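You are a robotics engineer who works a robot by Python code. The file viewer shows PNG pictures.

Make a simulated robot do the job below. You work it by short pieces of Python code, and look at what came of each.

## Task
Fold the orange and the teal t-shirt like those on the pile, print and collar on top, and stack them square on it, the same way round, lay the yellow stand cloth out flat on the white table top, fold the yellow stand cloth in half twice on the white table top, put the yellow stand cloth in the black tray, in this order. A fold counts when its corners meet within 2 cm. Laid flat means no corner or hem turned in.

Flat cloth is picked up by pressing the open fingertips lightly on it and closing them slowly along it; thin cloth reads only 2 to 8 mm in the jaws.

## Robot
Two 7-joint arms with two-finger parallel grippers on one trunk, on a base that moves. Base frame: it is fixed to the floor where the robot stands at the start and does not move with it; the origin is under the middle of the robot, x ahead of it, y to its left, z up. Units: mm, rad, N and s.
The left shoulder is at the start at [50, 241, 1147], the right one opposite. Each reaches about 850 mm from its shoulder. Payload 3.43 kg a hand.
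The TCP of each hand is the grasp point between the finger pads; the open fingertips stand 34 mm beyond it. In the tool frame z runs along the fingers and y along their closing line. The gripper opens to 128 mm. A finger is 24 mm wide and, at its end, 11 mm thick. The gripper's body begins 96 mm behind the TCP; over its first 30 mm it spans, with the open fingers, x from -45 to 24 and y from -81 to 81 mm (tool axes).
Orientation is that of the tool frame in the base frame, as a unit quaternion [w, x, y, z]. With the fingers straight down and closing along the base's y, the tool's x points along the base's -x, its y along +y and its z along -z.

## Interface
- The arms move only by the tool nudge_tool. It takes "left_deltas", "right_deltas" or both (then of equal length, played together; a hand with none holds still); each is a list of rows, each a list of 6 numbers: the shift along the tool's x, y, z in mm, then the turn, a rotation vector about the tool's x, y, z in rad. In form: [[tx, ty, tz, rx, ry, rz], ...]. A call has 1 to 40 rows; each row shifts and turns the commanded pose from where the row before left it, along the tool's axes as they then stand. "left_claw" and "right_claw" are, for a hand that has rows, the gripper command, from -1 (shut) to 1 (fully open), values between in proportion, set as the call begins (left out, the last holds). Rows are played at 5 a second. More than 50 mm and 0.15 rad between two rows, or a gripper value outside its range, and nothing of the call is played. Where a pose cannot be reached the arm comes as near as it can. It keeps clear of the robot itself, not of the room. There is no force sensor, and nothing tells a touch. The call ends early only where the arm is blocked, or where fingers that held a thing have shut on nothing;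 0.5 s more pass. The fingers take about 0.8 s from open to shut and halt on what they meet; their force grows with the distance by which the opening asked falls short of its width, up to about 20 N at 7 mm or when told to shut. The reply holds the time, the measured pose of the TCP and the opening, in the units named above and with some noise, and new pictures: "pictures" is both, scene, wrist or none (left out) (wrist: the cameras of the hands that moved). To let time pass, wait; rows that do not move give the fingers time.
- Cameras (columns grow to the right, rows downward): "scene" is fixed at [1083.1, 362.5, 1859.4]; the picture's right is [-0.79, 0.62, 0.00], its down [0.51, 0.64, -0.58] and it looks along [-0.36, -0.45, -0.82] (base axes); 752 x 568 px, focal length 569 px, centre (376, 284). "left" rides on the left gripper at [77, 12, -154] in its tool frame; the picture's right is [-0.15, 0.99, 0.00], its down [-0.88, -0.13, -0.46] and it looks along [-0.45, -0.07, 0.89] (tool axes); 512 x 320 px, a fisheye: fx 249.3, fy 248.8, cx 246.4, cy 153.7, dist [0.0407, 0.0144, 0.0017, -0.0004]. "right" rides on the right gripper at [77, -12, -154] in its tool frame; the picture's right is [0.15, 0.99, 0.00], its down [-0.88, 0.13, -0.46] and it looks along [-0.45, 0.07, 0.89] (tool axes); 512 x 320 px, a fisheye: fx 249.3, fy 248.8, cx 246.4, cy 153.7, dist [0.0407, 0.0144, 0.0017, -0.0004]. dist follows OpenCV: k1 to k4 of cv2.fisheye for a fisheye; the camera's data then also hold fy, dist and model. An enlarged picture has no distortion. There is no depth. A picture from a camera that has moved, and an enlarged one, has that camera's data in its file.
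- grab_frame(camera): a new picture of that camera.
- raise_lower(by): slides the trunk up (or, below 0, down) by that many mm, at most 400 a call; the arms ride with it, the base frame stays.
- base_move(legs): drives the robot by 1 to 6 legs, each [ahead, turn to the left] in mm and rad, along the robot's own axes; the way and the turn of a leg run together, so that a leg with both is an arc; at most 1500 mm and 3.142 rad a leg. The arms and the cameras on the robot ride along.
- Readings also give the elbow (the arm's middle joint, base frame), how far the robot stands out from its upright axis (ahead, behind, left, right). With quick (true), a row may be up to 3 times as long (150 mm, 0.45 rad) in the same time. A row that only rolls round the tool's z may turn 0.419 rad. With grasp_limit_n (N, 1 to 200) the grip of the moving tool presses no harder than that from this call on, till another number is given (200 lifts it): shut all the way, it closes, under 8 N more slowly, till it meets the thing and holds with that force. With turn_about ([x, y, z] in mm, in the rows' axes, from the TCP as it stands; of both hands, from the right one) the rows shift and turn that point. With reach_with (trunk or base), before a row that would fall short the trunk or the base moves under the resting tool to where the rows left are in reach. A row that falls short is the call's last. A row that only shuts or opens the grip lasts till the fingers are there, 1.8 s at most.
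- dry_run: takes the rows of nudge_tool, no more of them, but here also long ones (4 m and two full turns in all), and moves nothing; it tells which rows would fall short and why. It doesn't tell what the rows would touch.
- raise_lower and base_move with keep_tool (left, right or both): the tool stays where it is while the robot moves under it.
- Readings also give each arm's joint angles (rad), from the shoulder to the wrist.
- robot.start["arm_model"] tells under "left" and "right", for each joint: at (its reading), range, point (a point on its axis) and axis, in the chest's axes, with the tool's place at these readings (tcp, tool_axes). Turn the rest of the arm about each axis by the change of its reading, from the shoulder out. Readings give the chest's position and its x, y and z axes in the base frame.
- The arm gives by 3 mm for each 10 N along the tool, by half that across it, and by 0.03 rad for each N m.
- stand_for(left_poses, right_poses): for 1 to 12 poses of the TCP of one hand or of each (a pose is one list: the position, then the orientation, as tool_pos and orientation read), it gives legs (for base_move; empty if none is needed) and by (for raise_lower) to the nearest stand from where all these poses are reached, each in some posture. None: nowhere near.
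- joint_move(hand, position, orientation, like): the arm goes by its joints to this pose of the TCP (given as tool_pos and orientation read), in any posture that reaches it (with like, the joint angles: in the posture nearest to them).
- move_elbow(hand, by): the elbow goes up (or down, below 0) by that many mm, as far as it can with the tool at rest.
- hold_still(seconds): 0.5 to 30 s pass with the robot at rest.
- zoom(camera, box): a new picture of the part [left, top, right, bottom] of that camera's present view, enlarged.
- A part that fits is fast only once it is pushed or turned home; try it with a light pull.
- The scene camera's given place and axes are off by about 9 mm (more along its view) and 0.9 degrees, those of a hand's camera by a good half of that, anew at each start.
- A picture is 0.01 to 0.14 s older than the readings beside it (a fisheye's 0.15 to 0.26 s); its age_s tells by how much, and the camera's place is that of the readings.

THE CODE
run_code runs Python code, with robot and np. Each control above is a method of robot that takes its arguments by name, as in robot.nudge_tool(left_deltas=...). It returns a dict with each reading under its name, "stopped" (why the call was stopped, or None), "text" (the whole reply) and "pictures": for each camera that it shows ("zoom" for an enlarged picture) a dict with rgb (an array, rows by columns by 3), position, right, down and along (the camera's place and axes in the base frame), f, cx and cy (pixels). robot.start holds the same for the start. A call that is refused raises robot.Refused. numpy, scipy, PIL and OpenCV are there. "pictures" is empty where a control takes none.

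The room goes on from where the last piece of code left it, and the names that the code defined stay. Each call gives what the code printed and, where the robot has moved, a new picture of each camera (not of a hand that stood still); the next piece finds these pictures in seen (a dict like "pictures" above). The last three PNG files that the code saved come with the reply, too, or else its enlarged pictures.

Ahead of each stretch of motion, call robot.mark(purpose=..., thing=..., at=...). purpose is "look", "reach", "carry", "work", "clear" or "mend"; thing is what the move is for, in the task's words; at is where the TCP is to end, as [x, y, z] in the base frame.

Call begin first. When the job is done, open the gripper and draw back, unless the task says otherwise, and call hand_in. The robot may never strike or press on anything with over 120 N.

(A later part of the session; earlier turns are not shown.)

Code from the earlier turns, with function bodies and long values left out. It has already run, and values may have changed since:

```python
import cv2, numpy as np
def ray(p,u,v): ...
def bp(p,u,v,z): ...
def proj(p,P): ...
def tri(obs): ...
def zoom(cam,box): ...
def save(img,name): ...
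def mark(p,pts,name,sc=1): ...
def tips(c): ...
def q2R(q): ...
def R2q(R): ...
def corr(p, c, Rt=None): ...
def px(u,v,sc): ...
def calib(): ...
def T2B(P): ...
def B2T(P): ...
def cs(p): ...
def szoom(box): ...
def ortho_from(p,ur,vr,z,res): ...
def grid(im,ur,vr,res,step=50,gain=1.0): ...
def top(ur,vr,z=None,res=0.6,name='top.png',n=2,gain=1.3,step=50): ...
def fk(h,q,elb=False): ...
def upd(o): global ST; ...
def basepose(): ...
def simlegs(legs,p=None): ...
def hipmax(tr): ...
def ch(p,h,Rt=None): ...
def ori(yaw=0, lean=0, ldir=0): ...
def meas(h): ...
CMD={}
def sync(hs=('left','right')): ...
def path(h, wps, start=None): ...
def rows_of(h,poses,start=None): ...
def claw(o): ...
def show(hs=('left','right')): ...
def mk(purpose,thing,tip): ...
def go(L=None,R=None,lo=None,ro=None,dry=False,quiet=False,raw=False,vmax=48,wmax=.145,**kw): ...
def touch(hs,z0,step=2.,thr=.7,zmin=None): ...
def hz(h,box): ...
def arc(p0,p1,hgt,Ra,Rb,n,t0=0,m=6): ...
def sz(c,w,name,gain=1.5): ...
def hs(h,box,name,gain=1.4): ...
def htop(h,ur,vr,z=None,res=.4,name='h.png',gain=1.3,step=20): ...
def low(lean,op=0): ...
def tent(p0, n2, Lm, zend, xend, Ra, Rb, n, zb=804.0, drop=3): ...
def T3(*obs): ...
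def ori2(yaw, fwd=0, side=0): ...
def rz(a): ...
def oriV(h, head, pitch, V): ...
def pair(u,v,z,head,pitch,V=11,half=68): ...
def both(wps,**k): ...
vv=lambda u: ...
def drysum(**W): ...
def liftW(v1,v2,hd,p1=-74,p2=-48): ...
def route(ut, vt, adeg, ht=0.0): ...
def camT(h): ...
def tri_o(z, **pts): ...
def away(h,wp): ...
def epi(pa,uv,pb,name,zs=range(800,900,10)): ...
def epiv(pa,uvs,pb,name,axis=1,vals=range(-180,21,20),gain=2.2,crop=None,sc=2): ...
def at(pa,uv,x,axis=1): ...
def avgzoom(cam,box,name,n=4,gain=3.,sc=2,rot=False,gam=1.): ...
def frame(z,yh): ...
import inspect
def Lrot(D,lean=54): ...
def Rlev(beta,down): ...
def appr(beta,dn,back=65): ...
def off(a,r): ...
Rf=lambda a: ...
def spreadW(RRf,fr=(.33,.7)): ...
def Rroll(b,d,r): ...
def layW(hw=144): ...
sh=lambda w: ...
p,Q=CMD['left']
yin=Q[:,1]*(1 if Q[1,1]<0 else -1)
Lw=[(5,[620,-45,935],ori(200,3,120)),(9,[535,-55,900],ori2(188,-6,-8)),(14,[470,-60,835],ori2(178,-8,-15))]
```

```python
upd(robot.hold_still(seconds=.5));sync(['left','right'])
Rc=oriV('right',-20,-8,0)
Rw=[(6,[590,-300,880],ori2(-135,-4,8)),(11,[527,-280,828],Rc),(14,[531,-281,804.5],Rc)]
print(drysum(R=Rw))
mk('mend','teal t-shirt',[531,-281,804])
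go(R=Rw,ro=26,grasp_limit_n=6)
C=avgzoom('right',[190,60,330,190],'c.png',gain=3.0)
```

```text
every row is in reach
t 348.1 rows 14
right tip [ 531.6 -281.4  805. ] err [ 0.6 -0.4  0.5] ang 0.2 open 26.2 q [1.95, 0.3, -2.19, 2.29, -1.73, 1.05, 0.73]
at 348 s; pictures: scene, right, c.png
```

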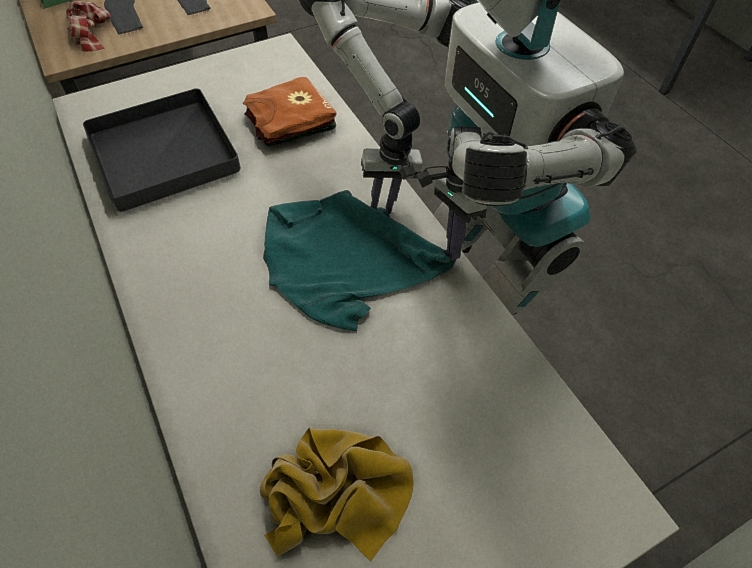

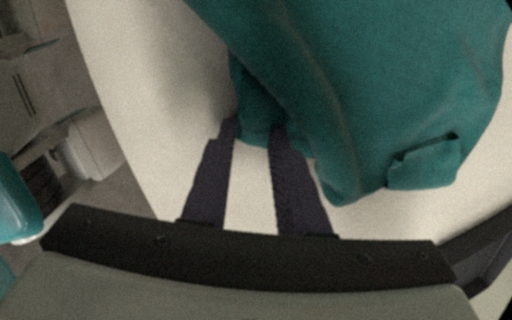

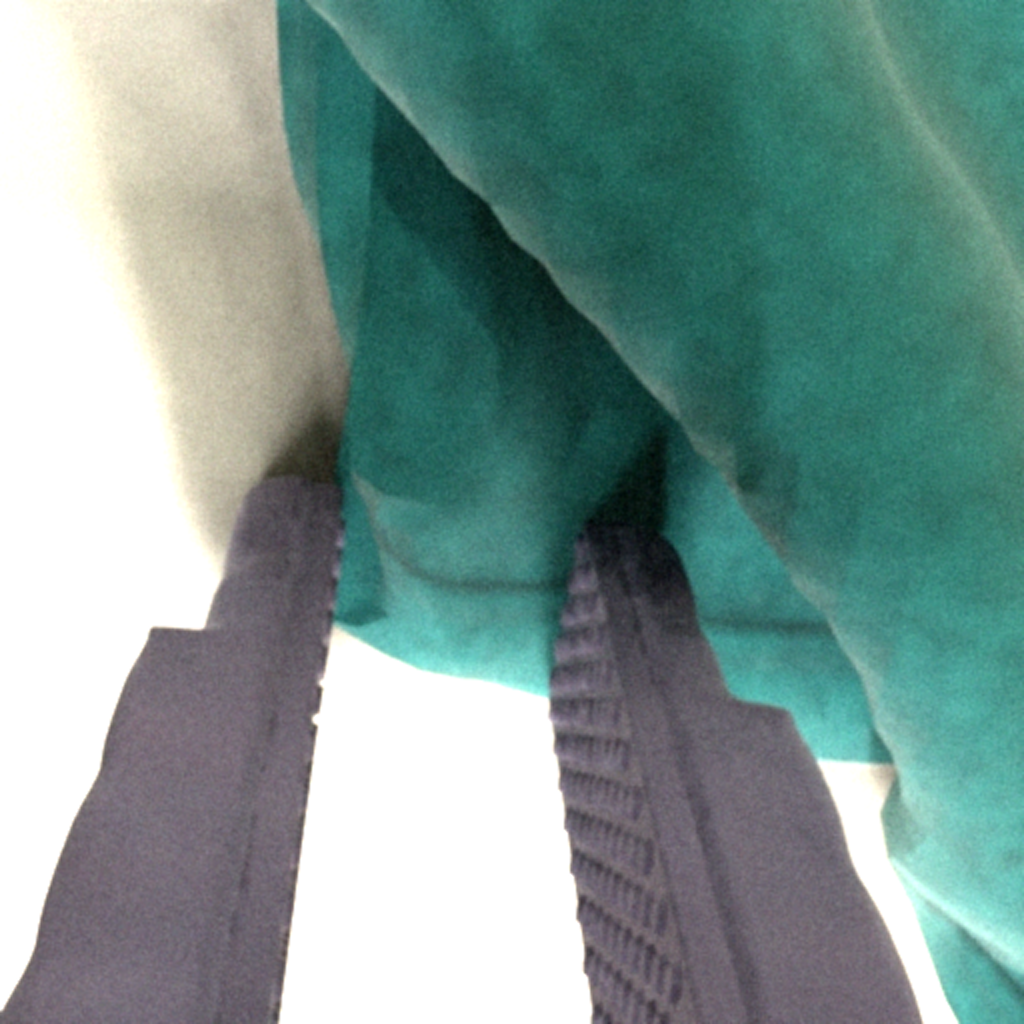

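```python
Rc=oriV('right',-20,-1,0)
go(R=[(3,[531,-281,802.5],Rc)],quiet=True)
go(R=[(7,None,None)],ro=0,grasp_limit_n=6)
C=avgzoom('right',[190,60,330,190],'c.png',gain=3.0)
```

```text
t 352.2 rows 7
right tip [ 532.1 -280.9  804.9] err [1.1 0.1 2.4] ang 0.6 open 7.1 q [1.93, 0.39, -2.18, 2.22, -1.6, 1.01, 0.52]
at 352 s; pictures: scene, right, c.png
```

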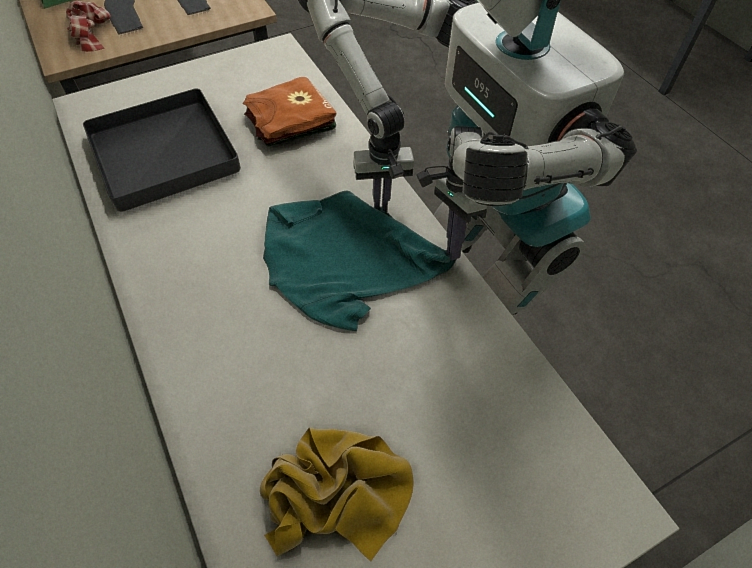

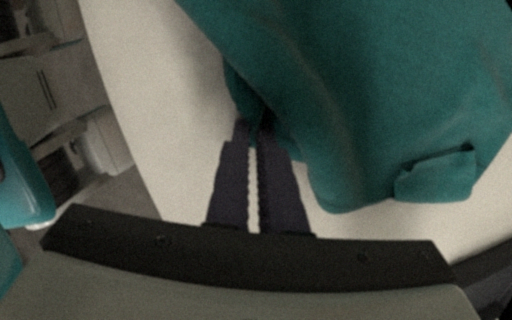

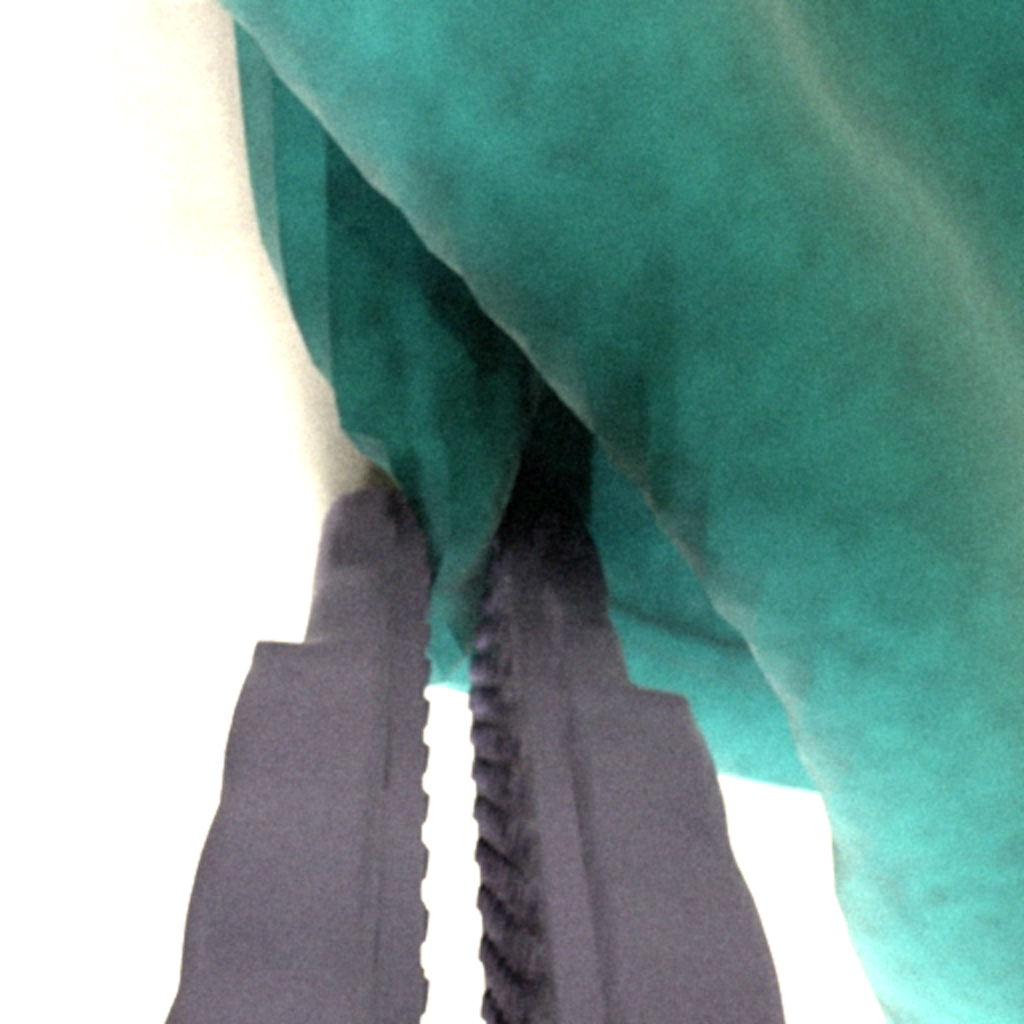

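```python
Lw=[(4,[468,-66,850],None),(12,[620,-84,1030],ori2(178,-15,0)),(17,[560,-86,950],ori2(178,-15,-6)),(21,[500,-87,868],ori2(178,-10,-10)),(25,[462,-87,818],ori2(178,-5,-12))]
Rw=[(4,[497,-318,835],oriV('right',-10,-3,-6)),(12,[625,-358,1030],oriV('right',0,-15,0)),(17,[565,-361,950],oriV('right',0,-15,-8)),(21,[505,-362,868],oriV('right',0,-10,-14)),(25,[468,-362,816],oriV('right',0,-5,-16))]
print(drysum(L=Lw,R=Rw))
mk('mend','teal t-shirt',[468,-362,816])
go(L=Lw,R=Rw,grasp_limit_n=15)
top([410,930],[-470,50],name='a.png',gain=2.4,res=.55)
```

```text
every row is in reach
t 357.8 rows 25
left tip [462.2 -86.3 818.4] err [0.2 0.7 0.4] ang 0.4 open 2.0 q [1.92, 0.16, -2.08, 2.38, -1.6, 1.23, 2.1]
right tip [ 468.1 -363.1  815.5] err [ 0.1 -1.1 -0.5] ang 0.3 open 4.1 q [2.0, 0.29, -2.23, 2.47, -1.65, 1.21, 0.5]
at 358 s; pictures: scene, right, left, a.png
```

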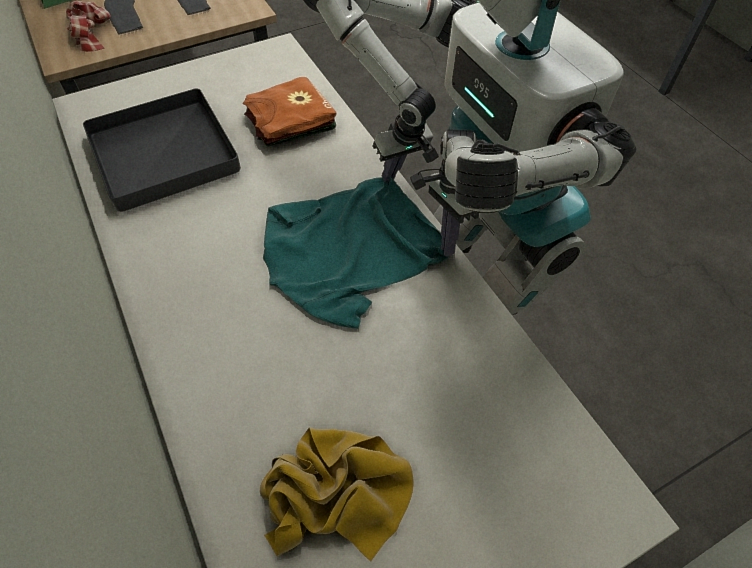

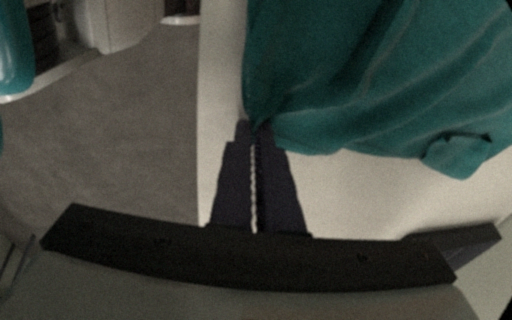

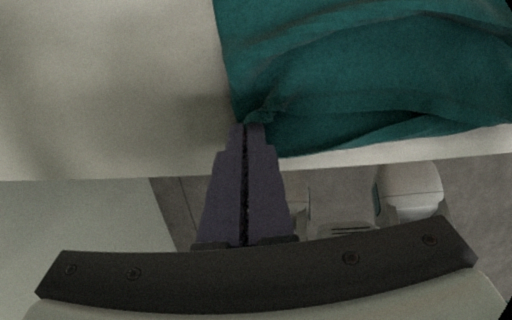

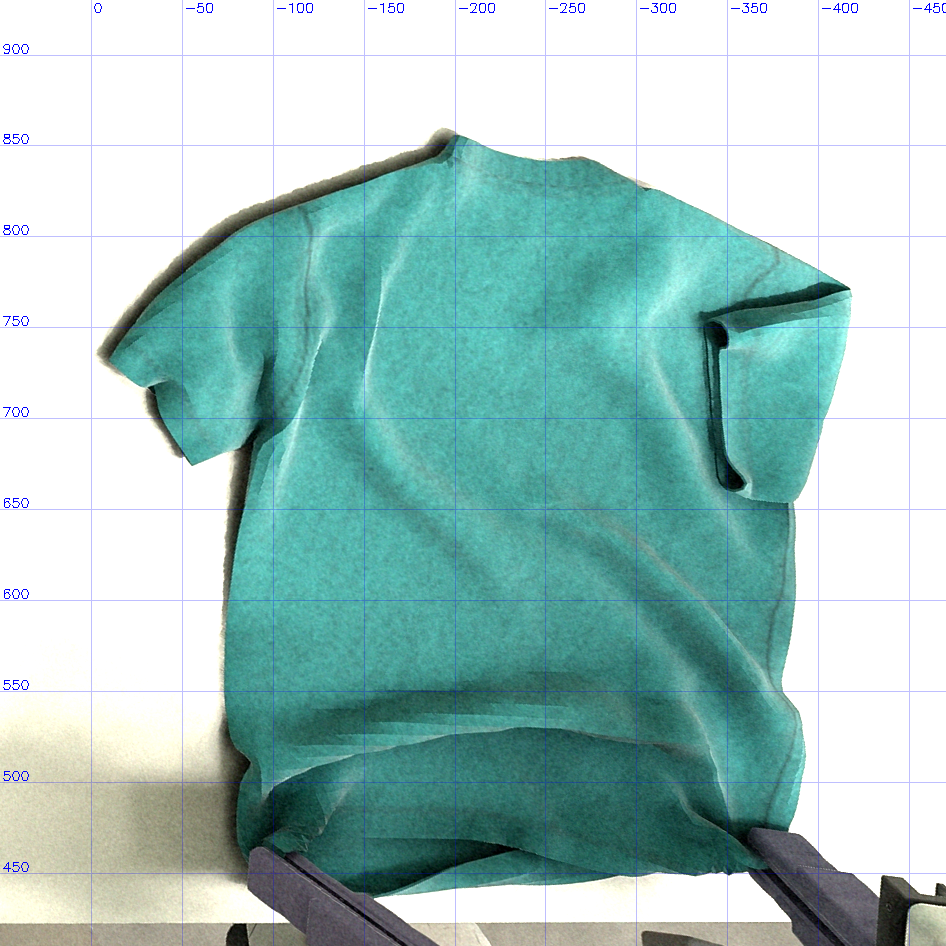

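```python
vc=-200;hw=135
P=[(5,545,935,-15,-6),(11,690,1100,-35,0),(16,830,1240,-55,8),(22,1030,1275,-66,10),(26,1035,1225,-66,10),(31,945,1165,-58,8),(37,820,1050,-45,3),(44,650,905,-28,-8),(48,570,845,-22,-15),(52,520,820,-18,-18)]
def lvl(z): return float(np.clip((z-820)/200,0,1))
Lw=[(t,[u,vc+hw,z],ori2(178,p,V)) for t,u,z,p,V in P]
Rw=[(t,[u+16*(1-lvl(z)),vc-hw,z-16*lvl(z)-3],oriV('right',0,p,V)) for t,u,z,p,V in P]
print(drysum(L=Lw,R=Rw))
mk('mend','teal t-shirt',[536,-335,817])
go(L=Lw[:7],R=Rw[:7])
A=sz([900,-190,900],330,'a.png',2.6)
```

```text
every row is in reach
t 365.9 rows 37
left tip [ 819.2  -64.3 1050.7] err [-0.8  0.7  0.7] ang 0.3 open 2.0 q [2.15, 0.61, -1.96, 1.9, -1.91, 1.12, 1.37]
right tip [ 819.7 -335.4 1030.6] err [-0.3 -0.4 -0.4] ang 0.3 open 3.7 q [2.19, 0.65, -2.06, 1.93, -1.94, 1.03, -0.16]
at 366 s; pictures: scene, right, left, a.png
```

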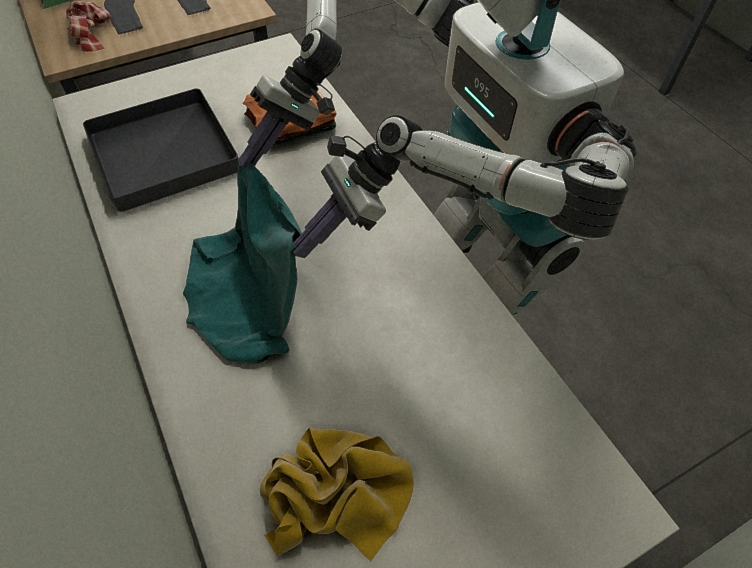

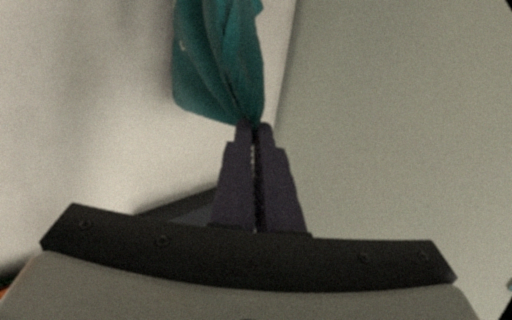

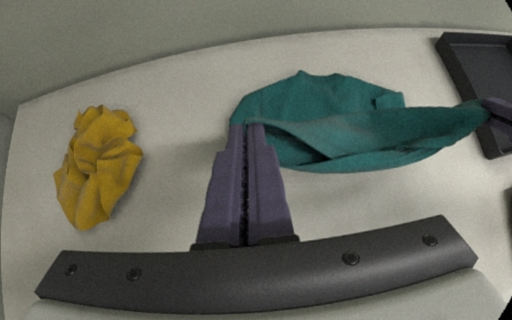

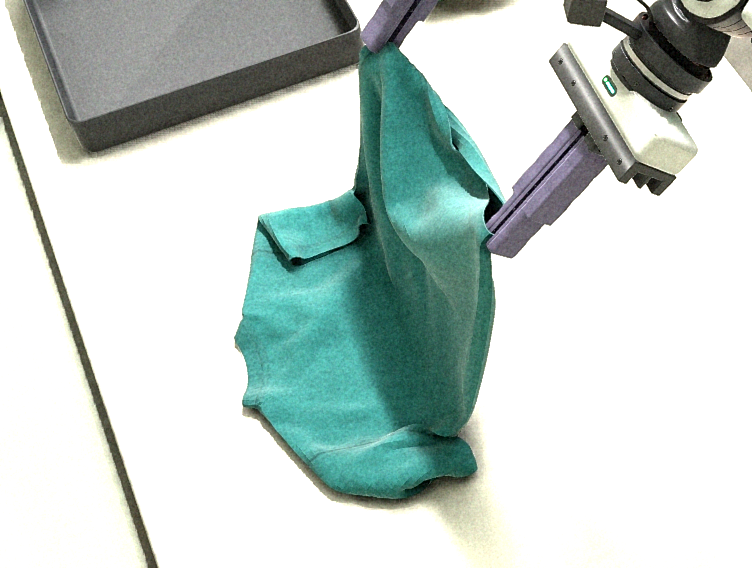

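```python
Lw2=[(t-37,np.array(p)+[-8,5,0],Q) for t,p,Q in Lw[7:]];Rw2=[(t-37,np.array(p)+[-8,-6,0],Q) for t,p,Q in Rw[7:]]
print(drysum(L=Lw2,R=Rw2))
go(L=Lw2,R=Rw2)
top([460,980],[-470,50],name='a.png',gain=2.4,res=.55)
```

```text
every row is in reach
t 369.6 rows 15
left tip [512.1 -59.3 820.2] err [0.1 0.7 0.2] ang 0.6 open 2.0 q [1.84, 0.17, -2.09, 2.39, -1.81, 1.47, 2.18]
right tip [ 528.2 -341.9  817.3] err [ 0.2 -0.9  0.3] ang 0.4 open 3.7 q [1.89, 0.21, -2.17, 2.38, -1.82, 1.42, 0.63]
at 370 s; pictures: scene, right, left, a.png
```

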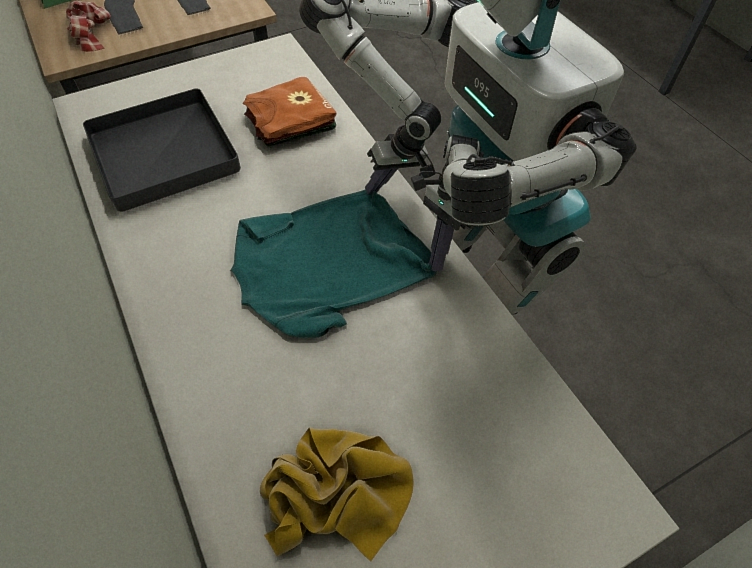

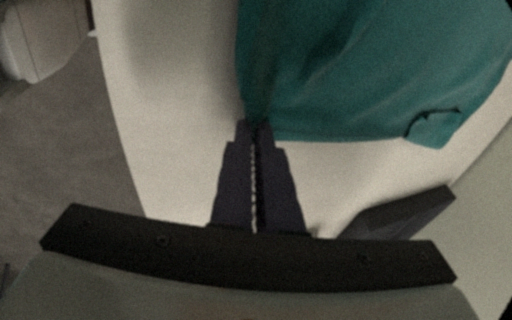

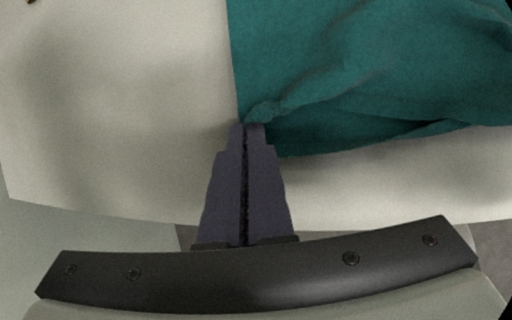

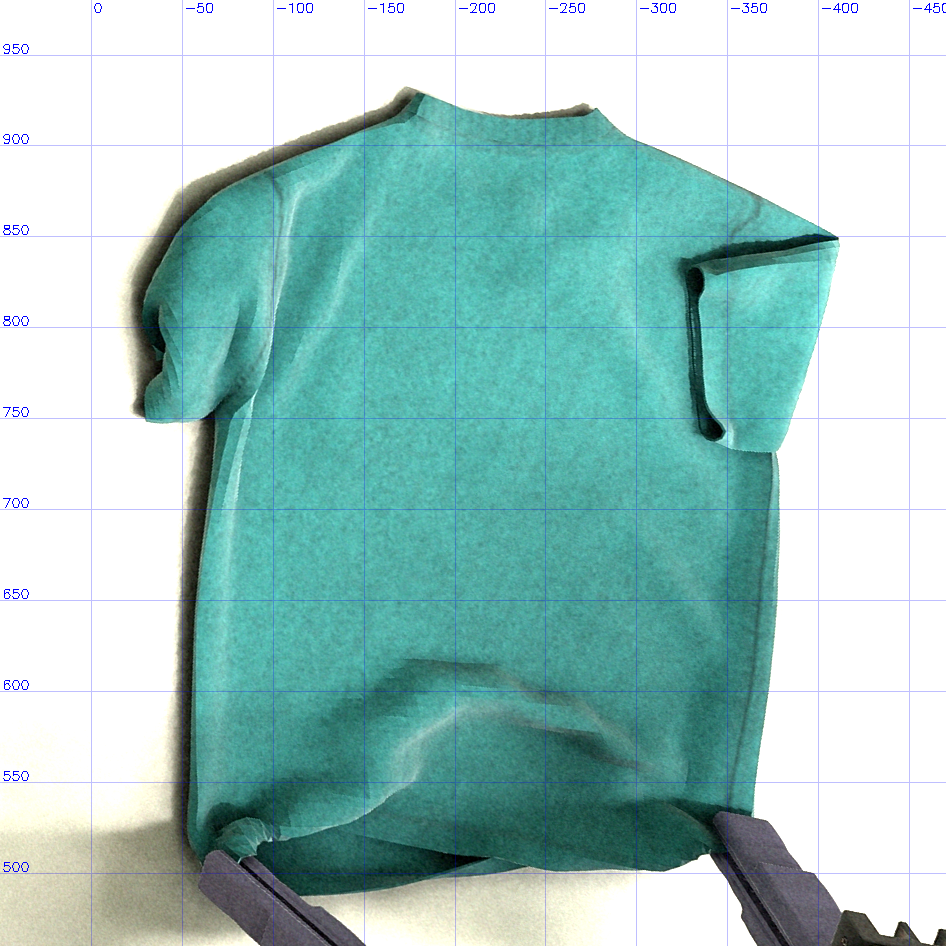

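```python
Lw=[(4,[503,-52,812],ori2(178,-16,-18))];Rw=[(4,[519,-347,810],oriV('right',0,-16,-18))]
go(L=Lw,R=Rw,quiet=True)
mk('clear','teal t-shirt',[450,-52,815])
go(L=[(3,None,None)],R=[(3,None,None)],lo=12,ro=22,quiet=True)
Lw=[(7,[452,-54,816],ori2(178,-3,-14))];Rw=[(3,[512,-347,835],None),(7,[505,-345,865],oriV('right',0,-10,-14))]
print(drysum(L=Lw,R=Rw))
go(L=Lw,R=Rw)
top([430,980],[-470,50],name='a.png',gain=2.4,res=.55)
B=avgzoom('left',[190,40,360,190],'b.png',gain=3.0)
```

```text
every row is in reach
t 373.9 rows 7
left tip [451.9 -53.6 816.2] err [-0.1  0.4  0.2] ang 0.4 open 11.9 q [1.81, 0.29, -2.04, 2.44, -1.65, 1.38, 2.06]
right tip [ 505.2 -345.5  865.2] err [ 0.2 -0.5  0.2] ang 0.3 open 21.8 q [2.01, 0.4, -2.03, 2.45, -1.58, 1.38, 0.41]
at 374 s; pictures: scene, right, left, a.png, b.png
```

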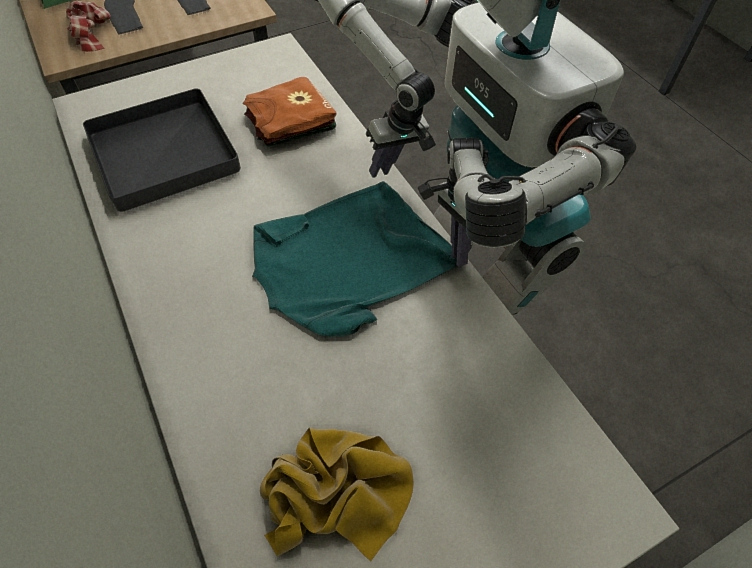

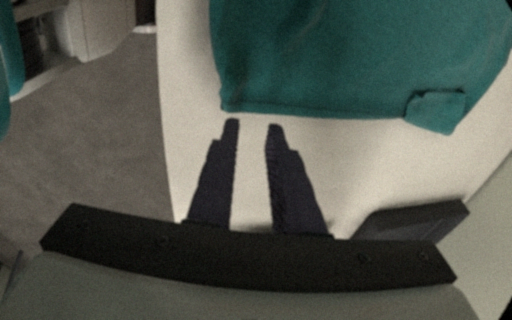

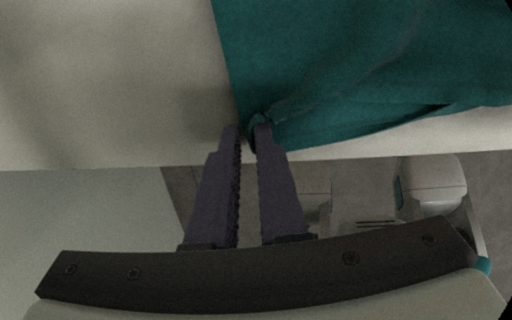

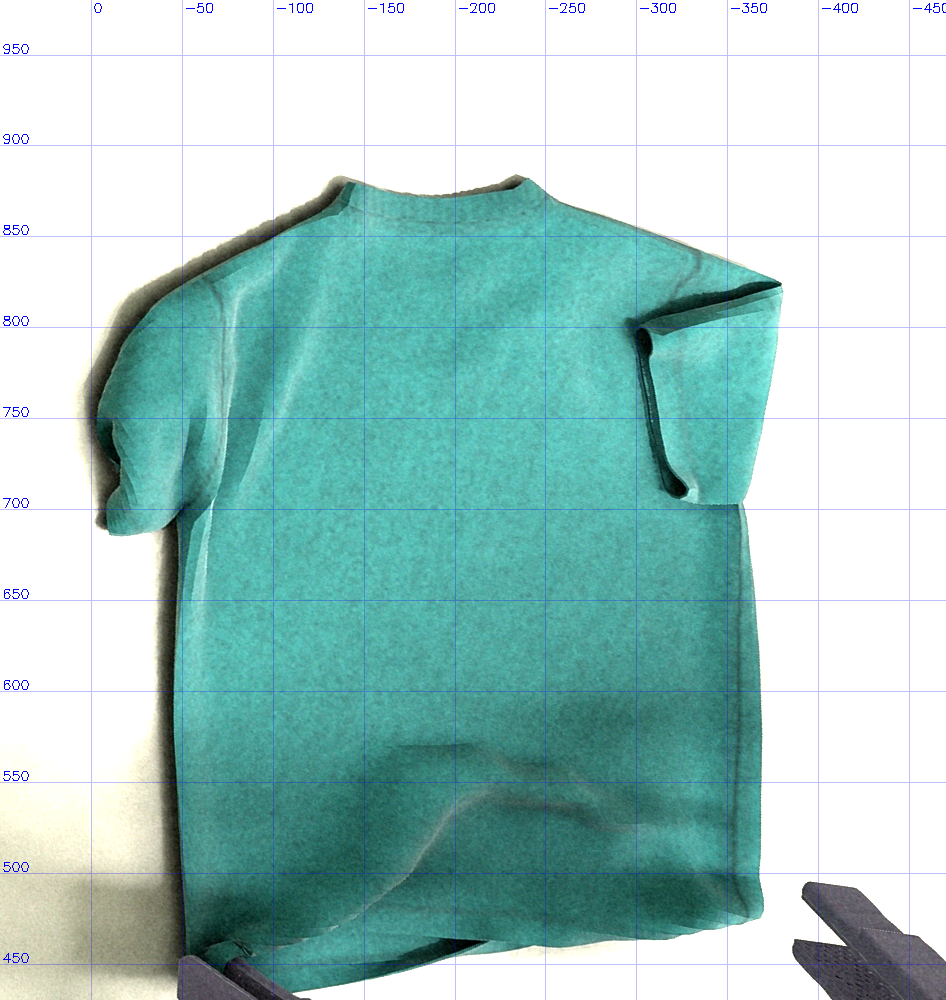

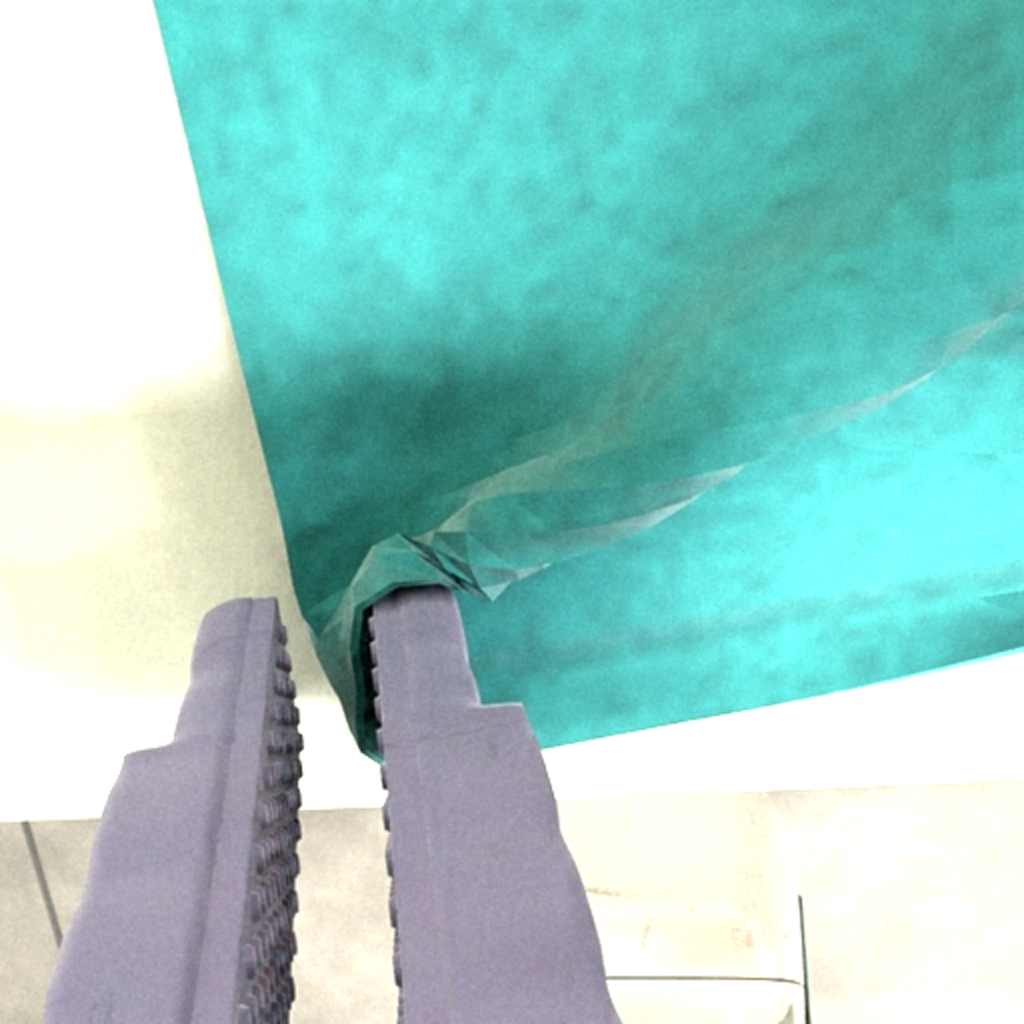

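```python
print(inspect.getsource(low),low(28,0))
zp=802.8+low(28,2)
Rp=ori(-180,28,-90)
Rw=[(7,[500,-200,865],ori2(-150,0,-14)),(11,[492,-132,830],Rp),(14,[490,-126,zp],Rp)]
Lw=[(8,[455,-54,818],ori2(178,20,14)),(14,None,None)]
print(zp,drysum(L=Lw,R=Rw))
```

```text
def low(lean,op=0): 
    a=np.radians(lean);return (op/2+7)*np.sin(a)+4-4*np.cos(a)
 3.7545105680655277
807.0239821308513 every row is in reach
at 374 s; pictures: scene
```

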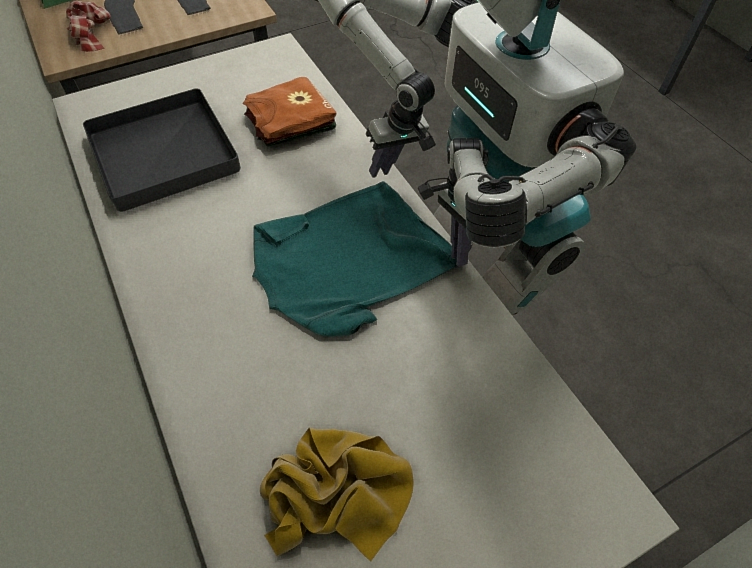

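```python
Lw=[(8,[455,-54,820],ori2(178,18,16)),(14,None,None)]
mk('mend','teal t-shirt',[490,-126,zp])
go(L=Lw,R=Rw,ro=2,lo=12)
Lw=[(7,[462,-38,888],ori2(178,22,32))]
print(drysum(L=Lw))
go(L=Lw)
B=avgzoom('left',[170,40,360,190],'b.png',gain=3.0)
A=avgzoom('scene',[385,215,485,300],'a.png',gain=3.2,sc=1.2)
```

```text
t 377.4 rows 15
left tip [455.2 -53.8 819.5] err [ 0.2  0.2 -0.5] ang 0.5 open 11.9 q [1.71, 0.96, -2.04, 2.32, -1.35, 1.07, 1.18]
right tip [ 490.6 -126.5  808.5] err [ 0.6 -0.5  1.4] ang 0.0 open 0.0 q [1.59, 0.38, -1.96, 2.24, -2.01, 0.81, 2.0]
every row is in reach
t 379.3 rows 7
left tip [462.4 -37.  888.2] err [0.4 1.  0.2] ang 0.4 open 11.9 q [1.74, 1.27, -1.92, 2.29, -1.02, 1.17, 0.8]
at 379 s; pictures: scene, right, left, b.png, a.png
```

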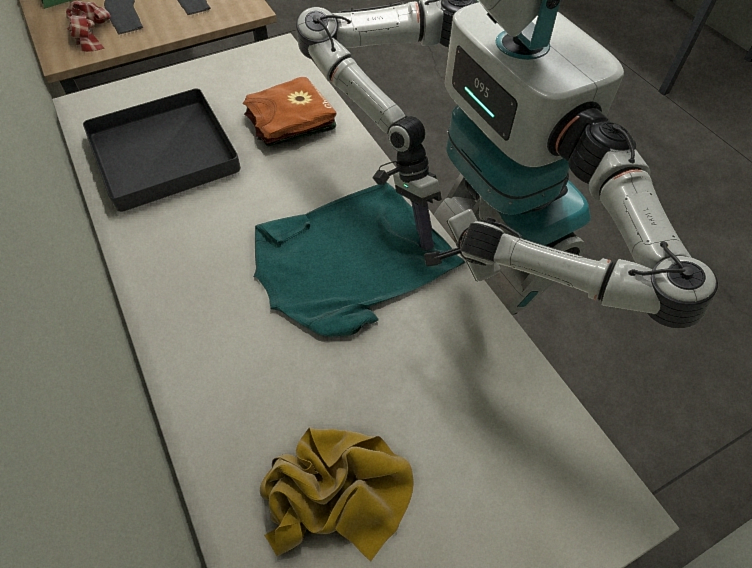

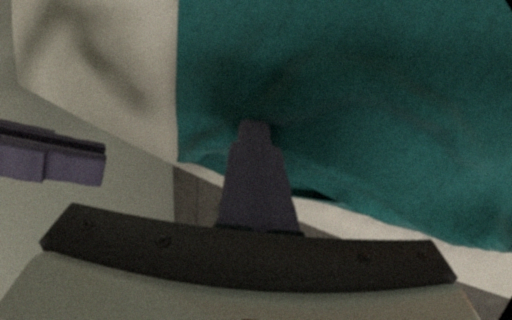

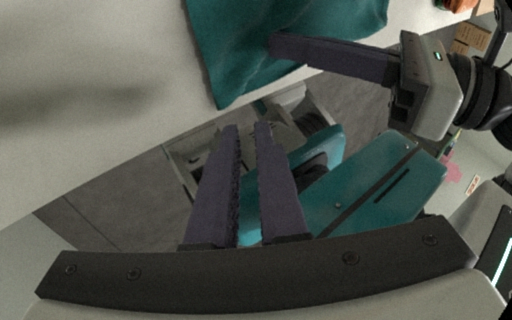

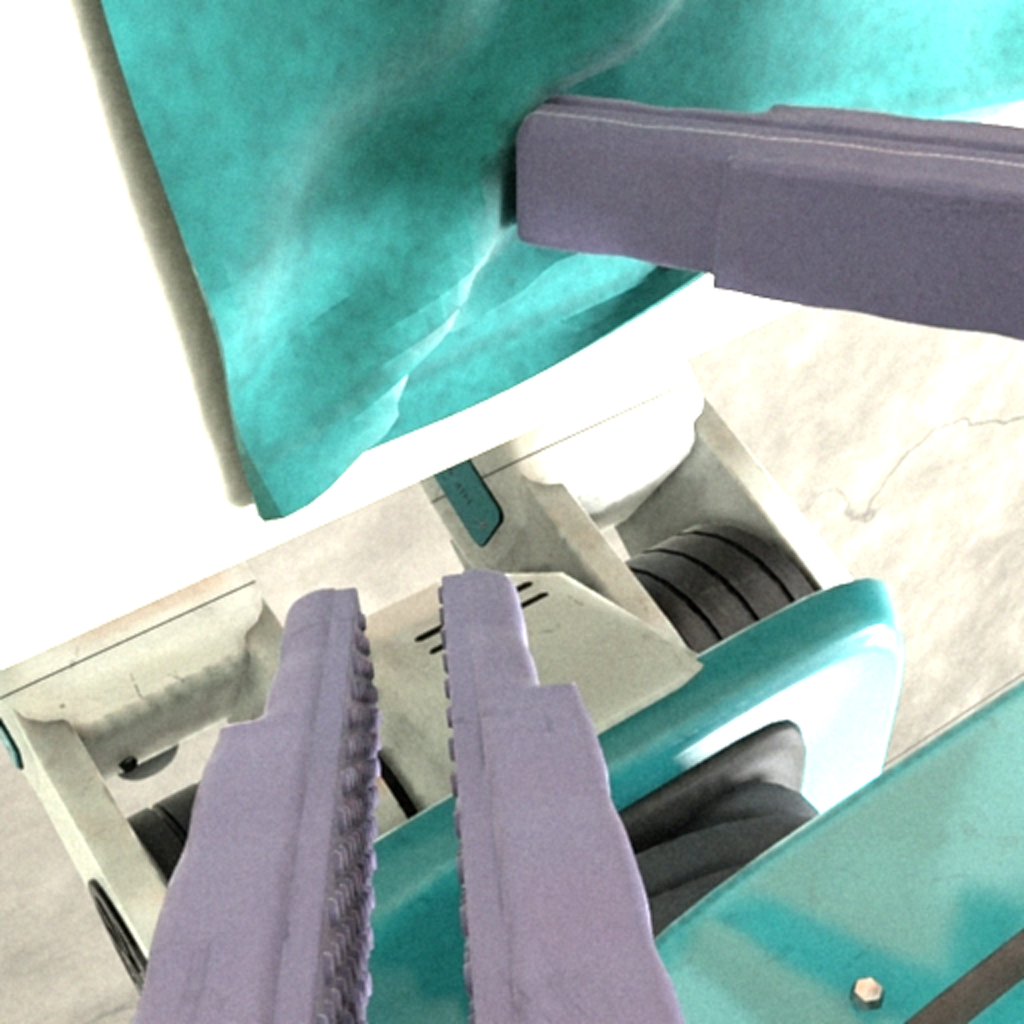

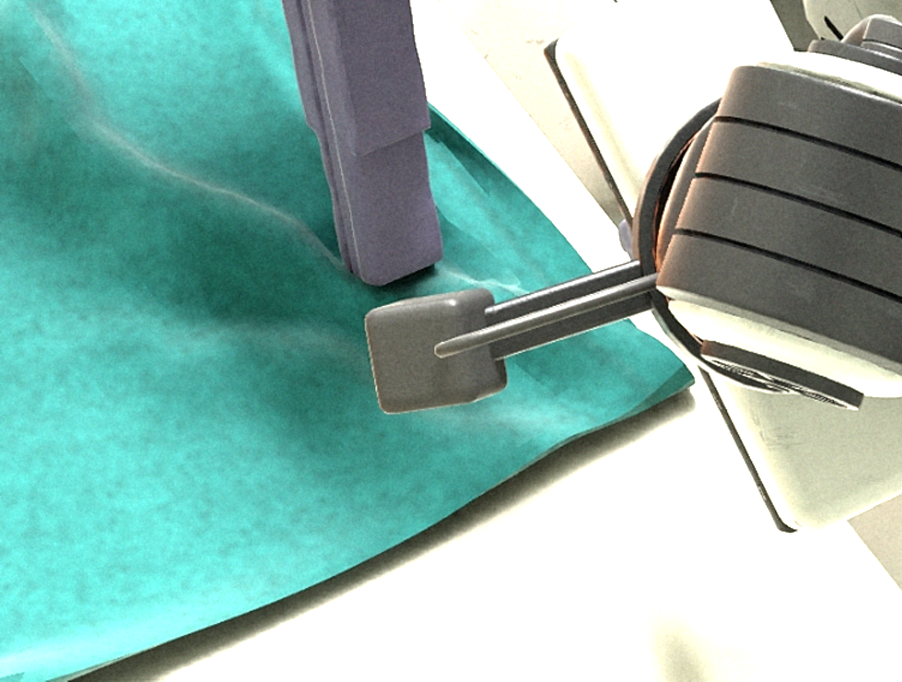

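```python
A=avgzoom('scene',[295,285,395,350],'a.png',gain=3.2,sc=1.4)
top([660,900],[-150,40],name='b.png',gain=2.6,res=.22,n=1,step=20,z=808)
top([660,900],[-420,-230],name='c.png',gain=2.6,res=.22,n=1,step=20,z=810)
```

```text
at 379 s; pictures: a.png, b.png, c.png
```

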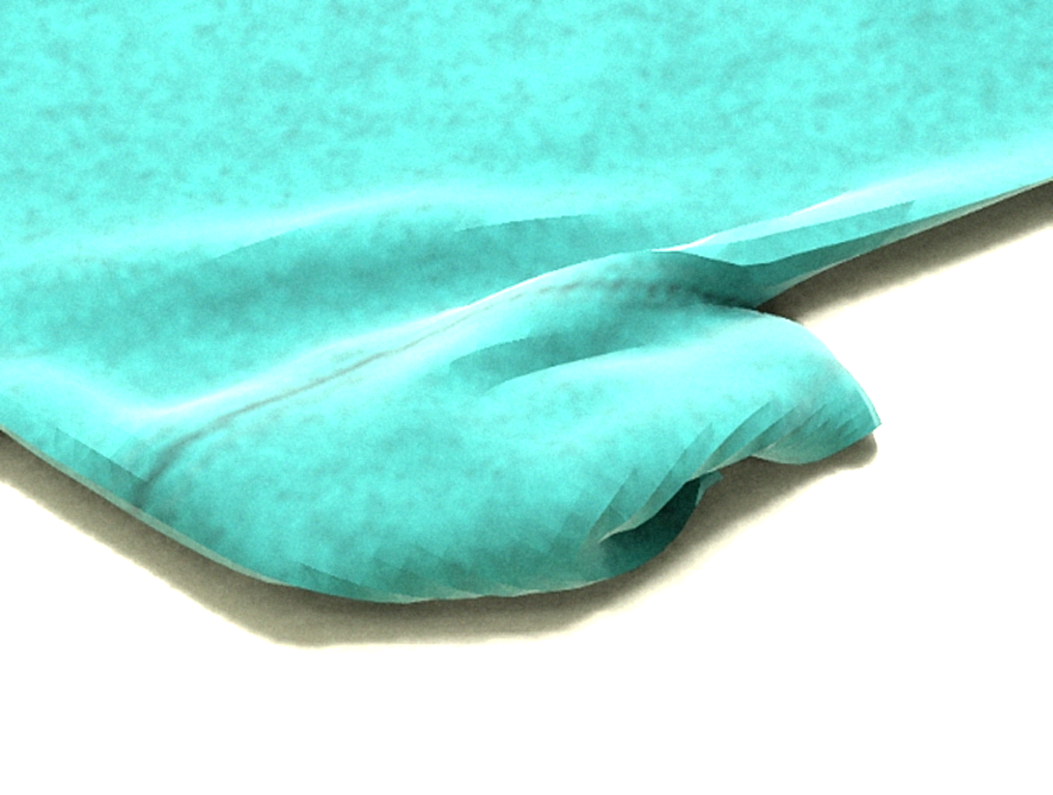

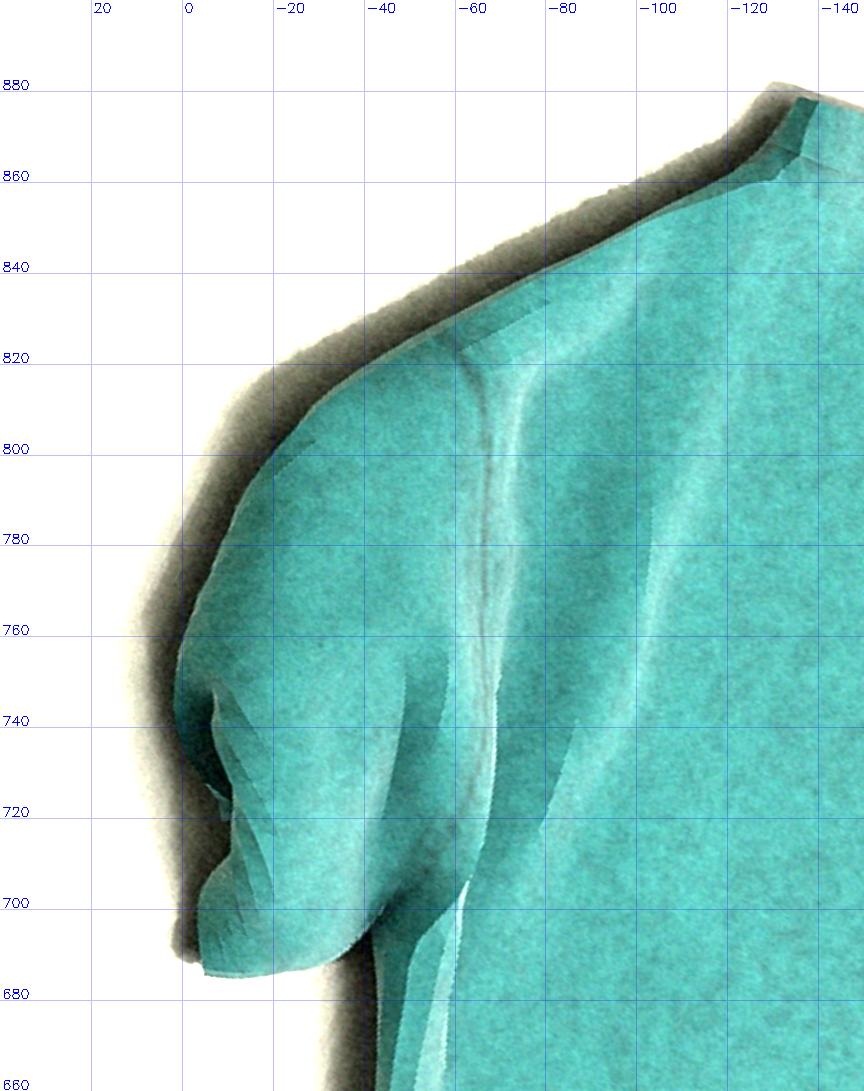

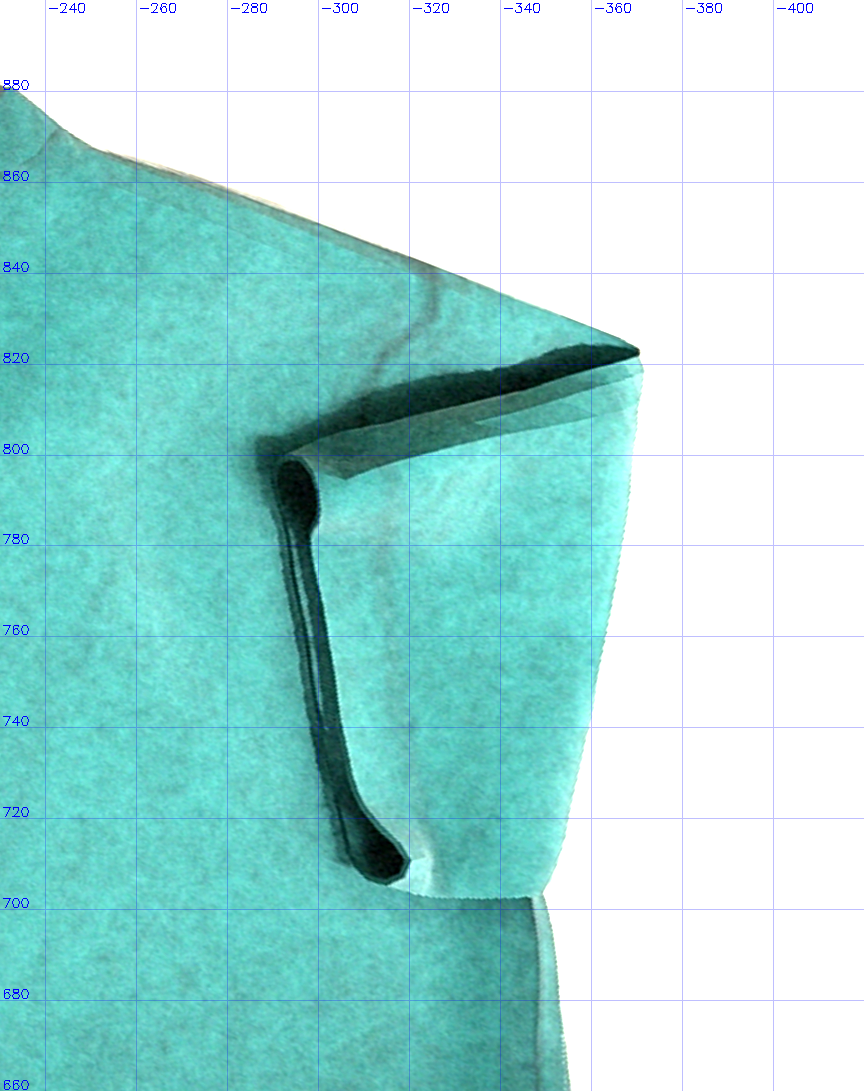

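```python
Rcf=oriV('right',15,-4,0)
Rw=[(3,[492,-138,840],None),(9,[660,-260,880],ori2(-120,-4,-8)),(15,[792,-310,850],Rcf)]
Lw=[(5,[470,-45,895],ori2(178,16,18)),(12,[490,-230,880],ori2(180,4,8)),(17,[505,-350,850],ori(183,0,0))]
print(drysum(L=Lw,R=Rw))
mk('reach','teal t-shirt',[792,-310,811])
go(L=Lw,R=Rw,lo=26,ro=28)
htop('left',[430,600],[-420,-230],res=.22,name='b.png',gain=2.8,z=806)
htop('right',[720,880],[-400,-220],res=.22,name='c.png',gain=2.8,z=815)
top([410,930],[-470,50],name='a.png',gain=2.4,res=.55)
```

```text
every row is in reach
t 384.9 rows 22
left tip [ 503.9 -348.7  851.3] err [-1.1  1.3  1.3] ang 0.5 open 25.8 q [1.62, -0.28, -1.67, 1.56, -1.52, 1.45, 1.88]
right tip [ 792.4 -311.   850. ] err [ 0.4 -1.  -0. ] ang 0.2 open 27.9 q [1.71, 0.35, -1.89, 1.23, -1.4, 1.31, -0.99]
at 385 s; pictures: scene, right, left, b.png, c.png, a.png
```

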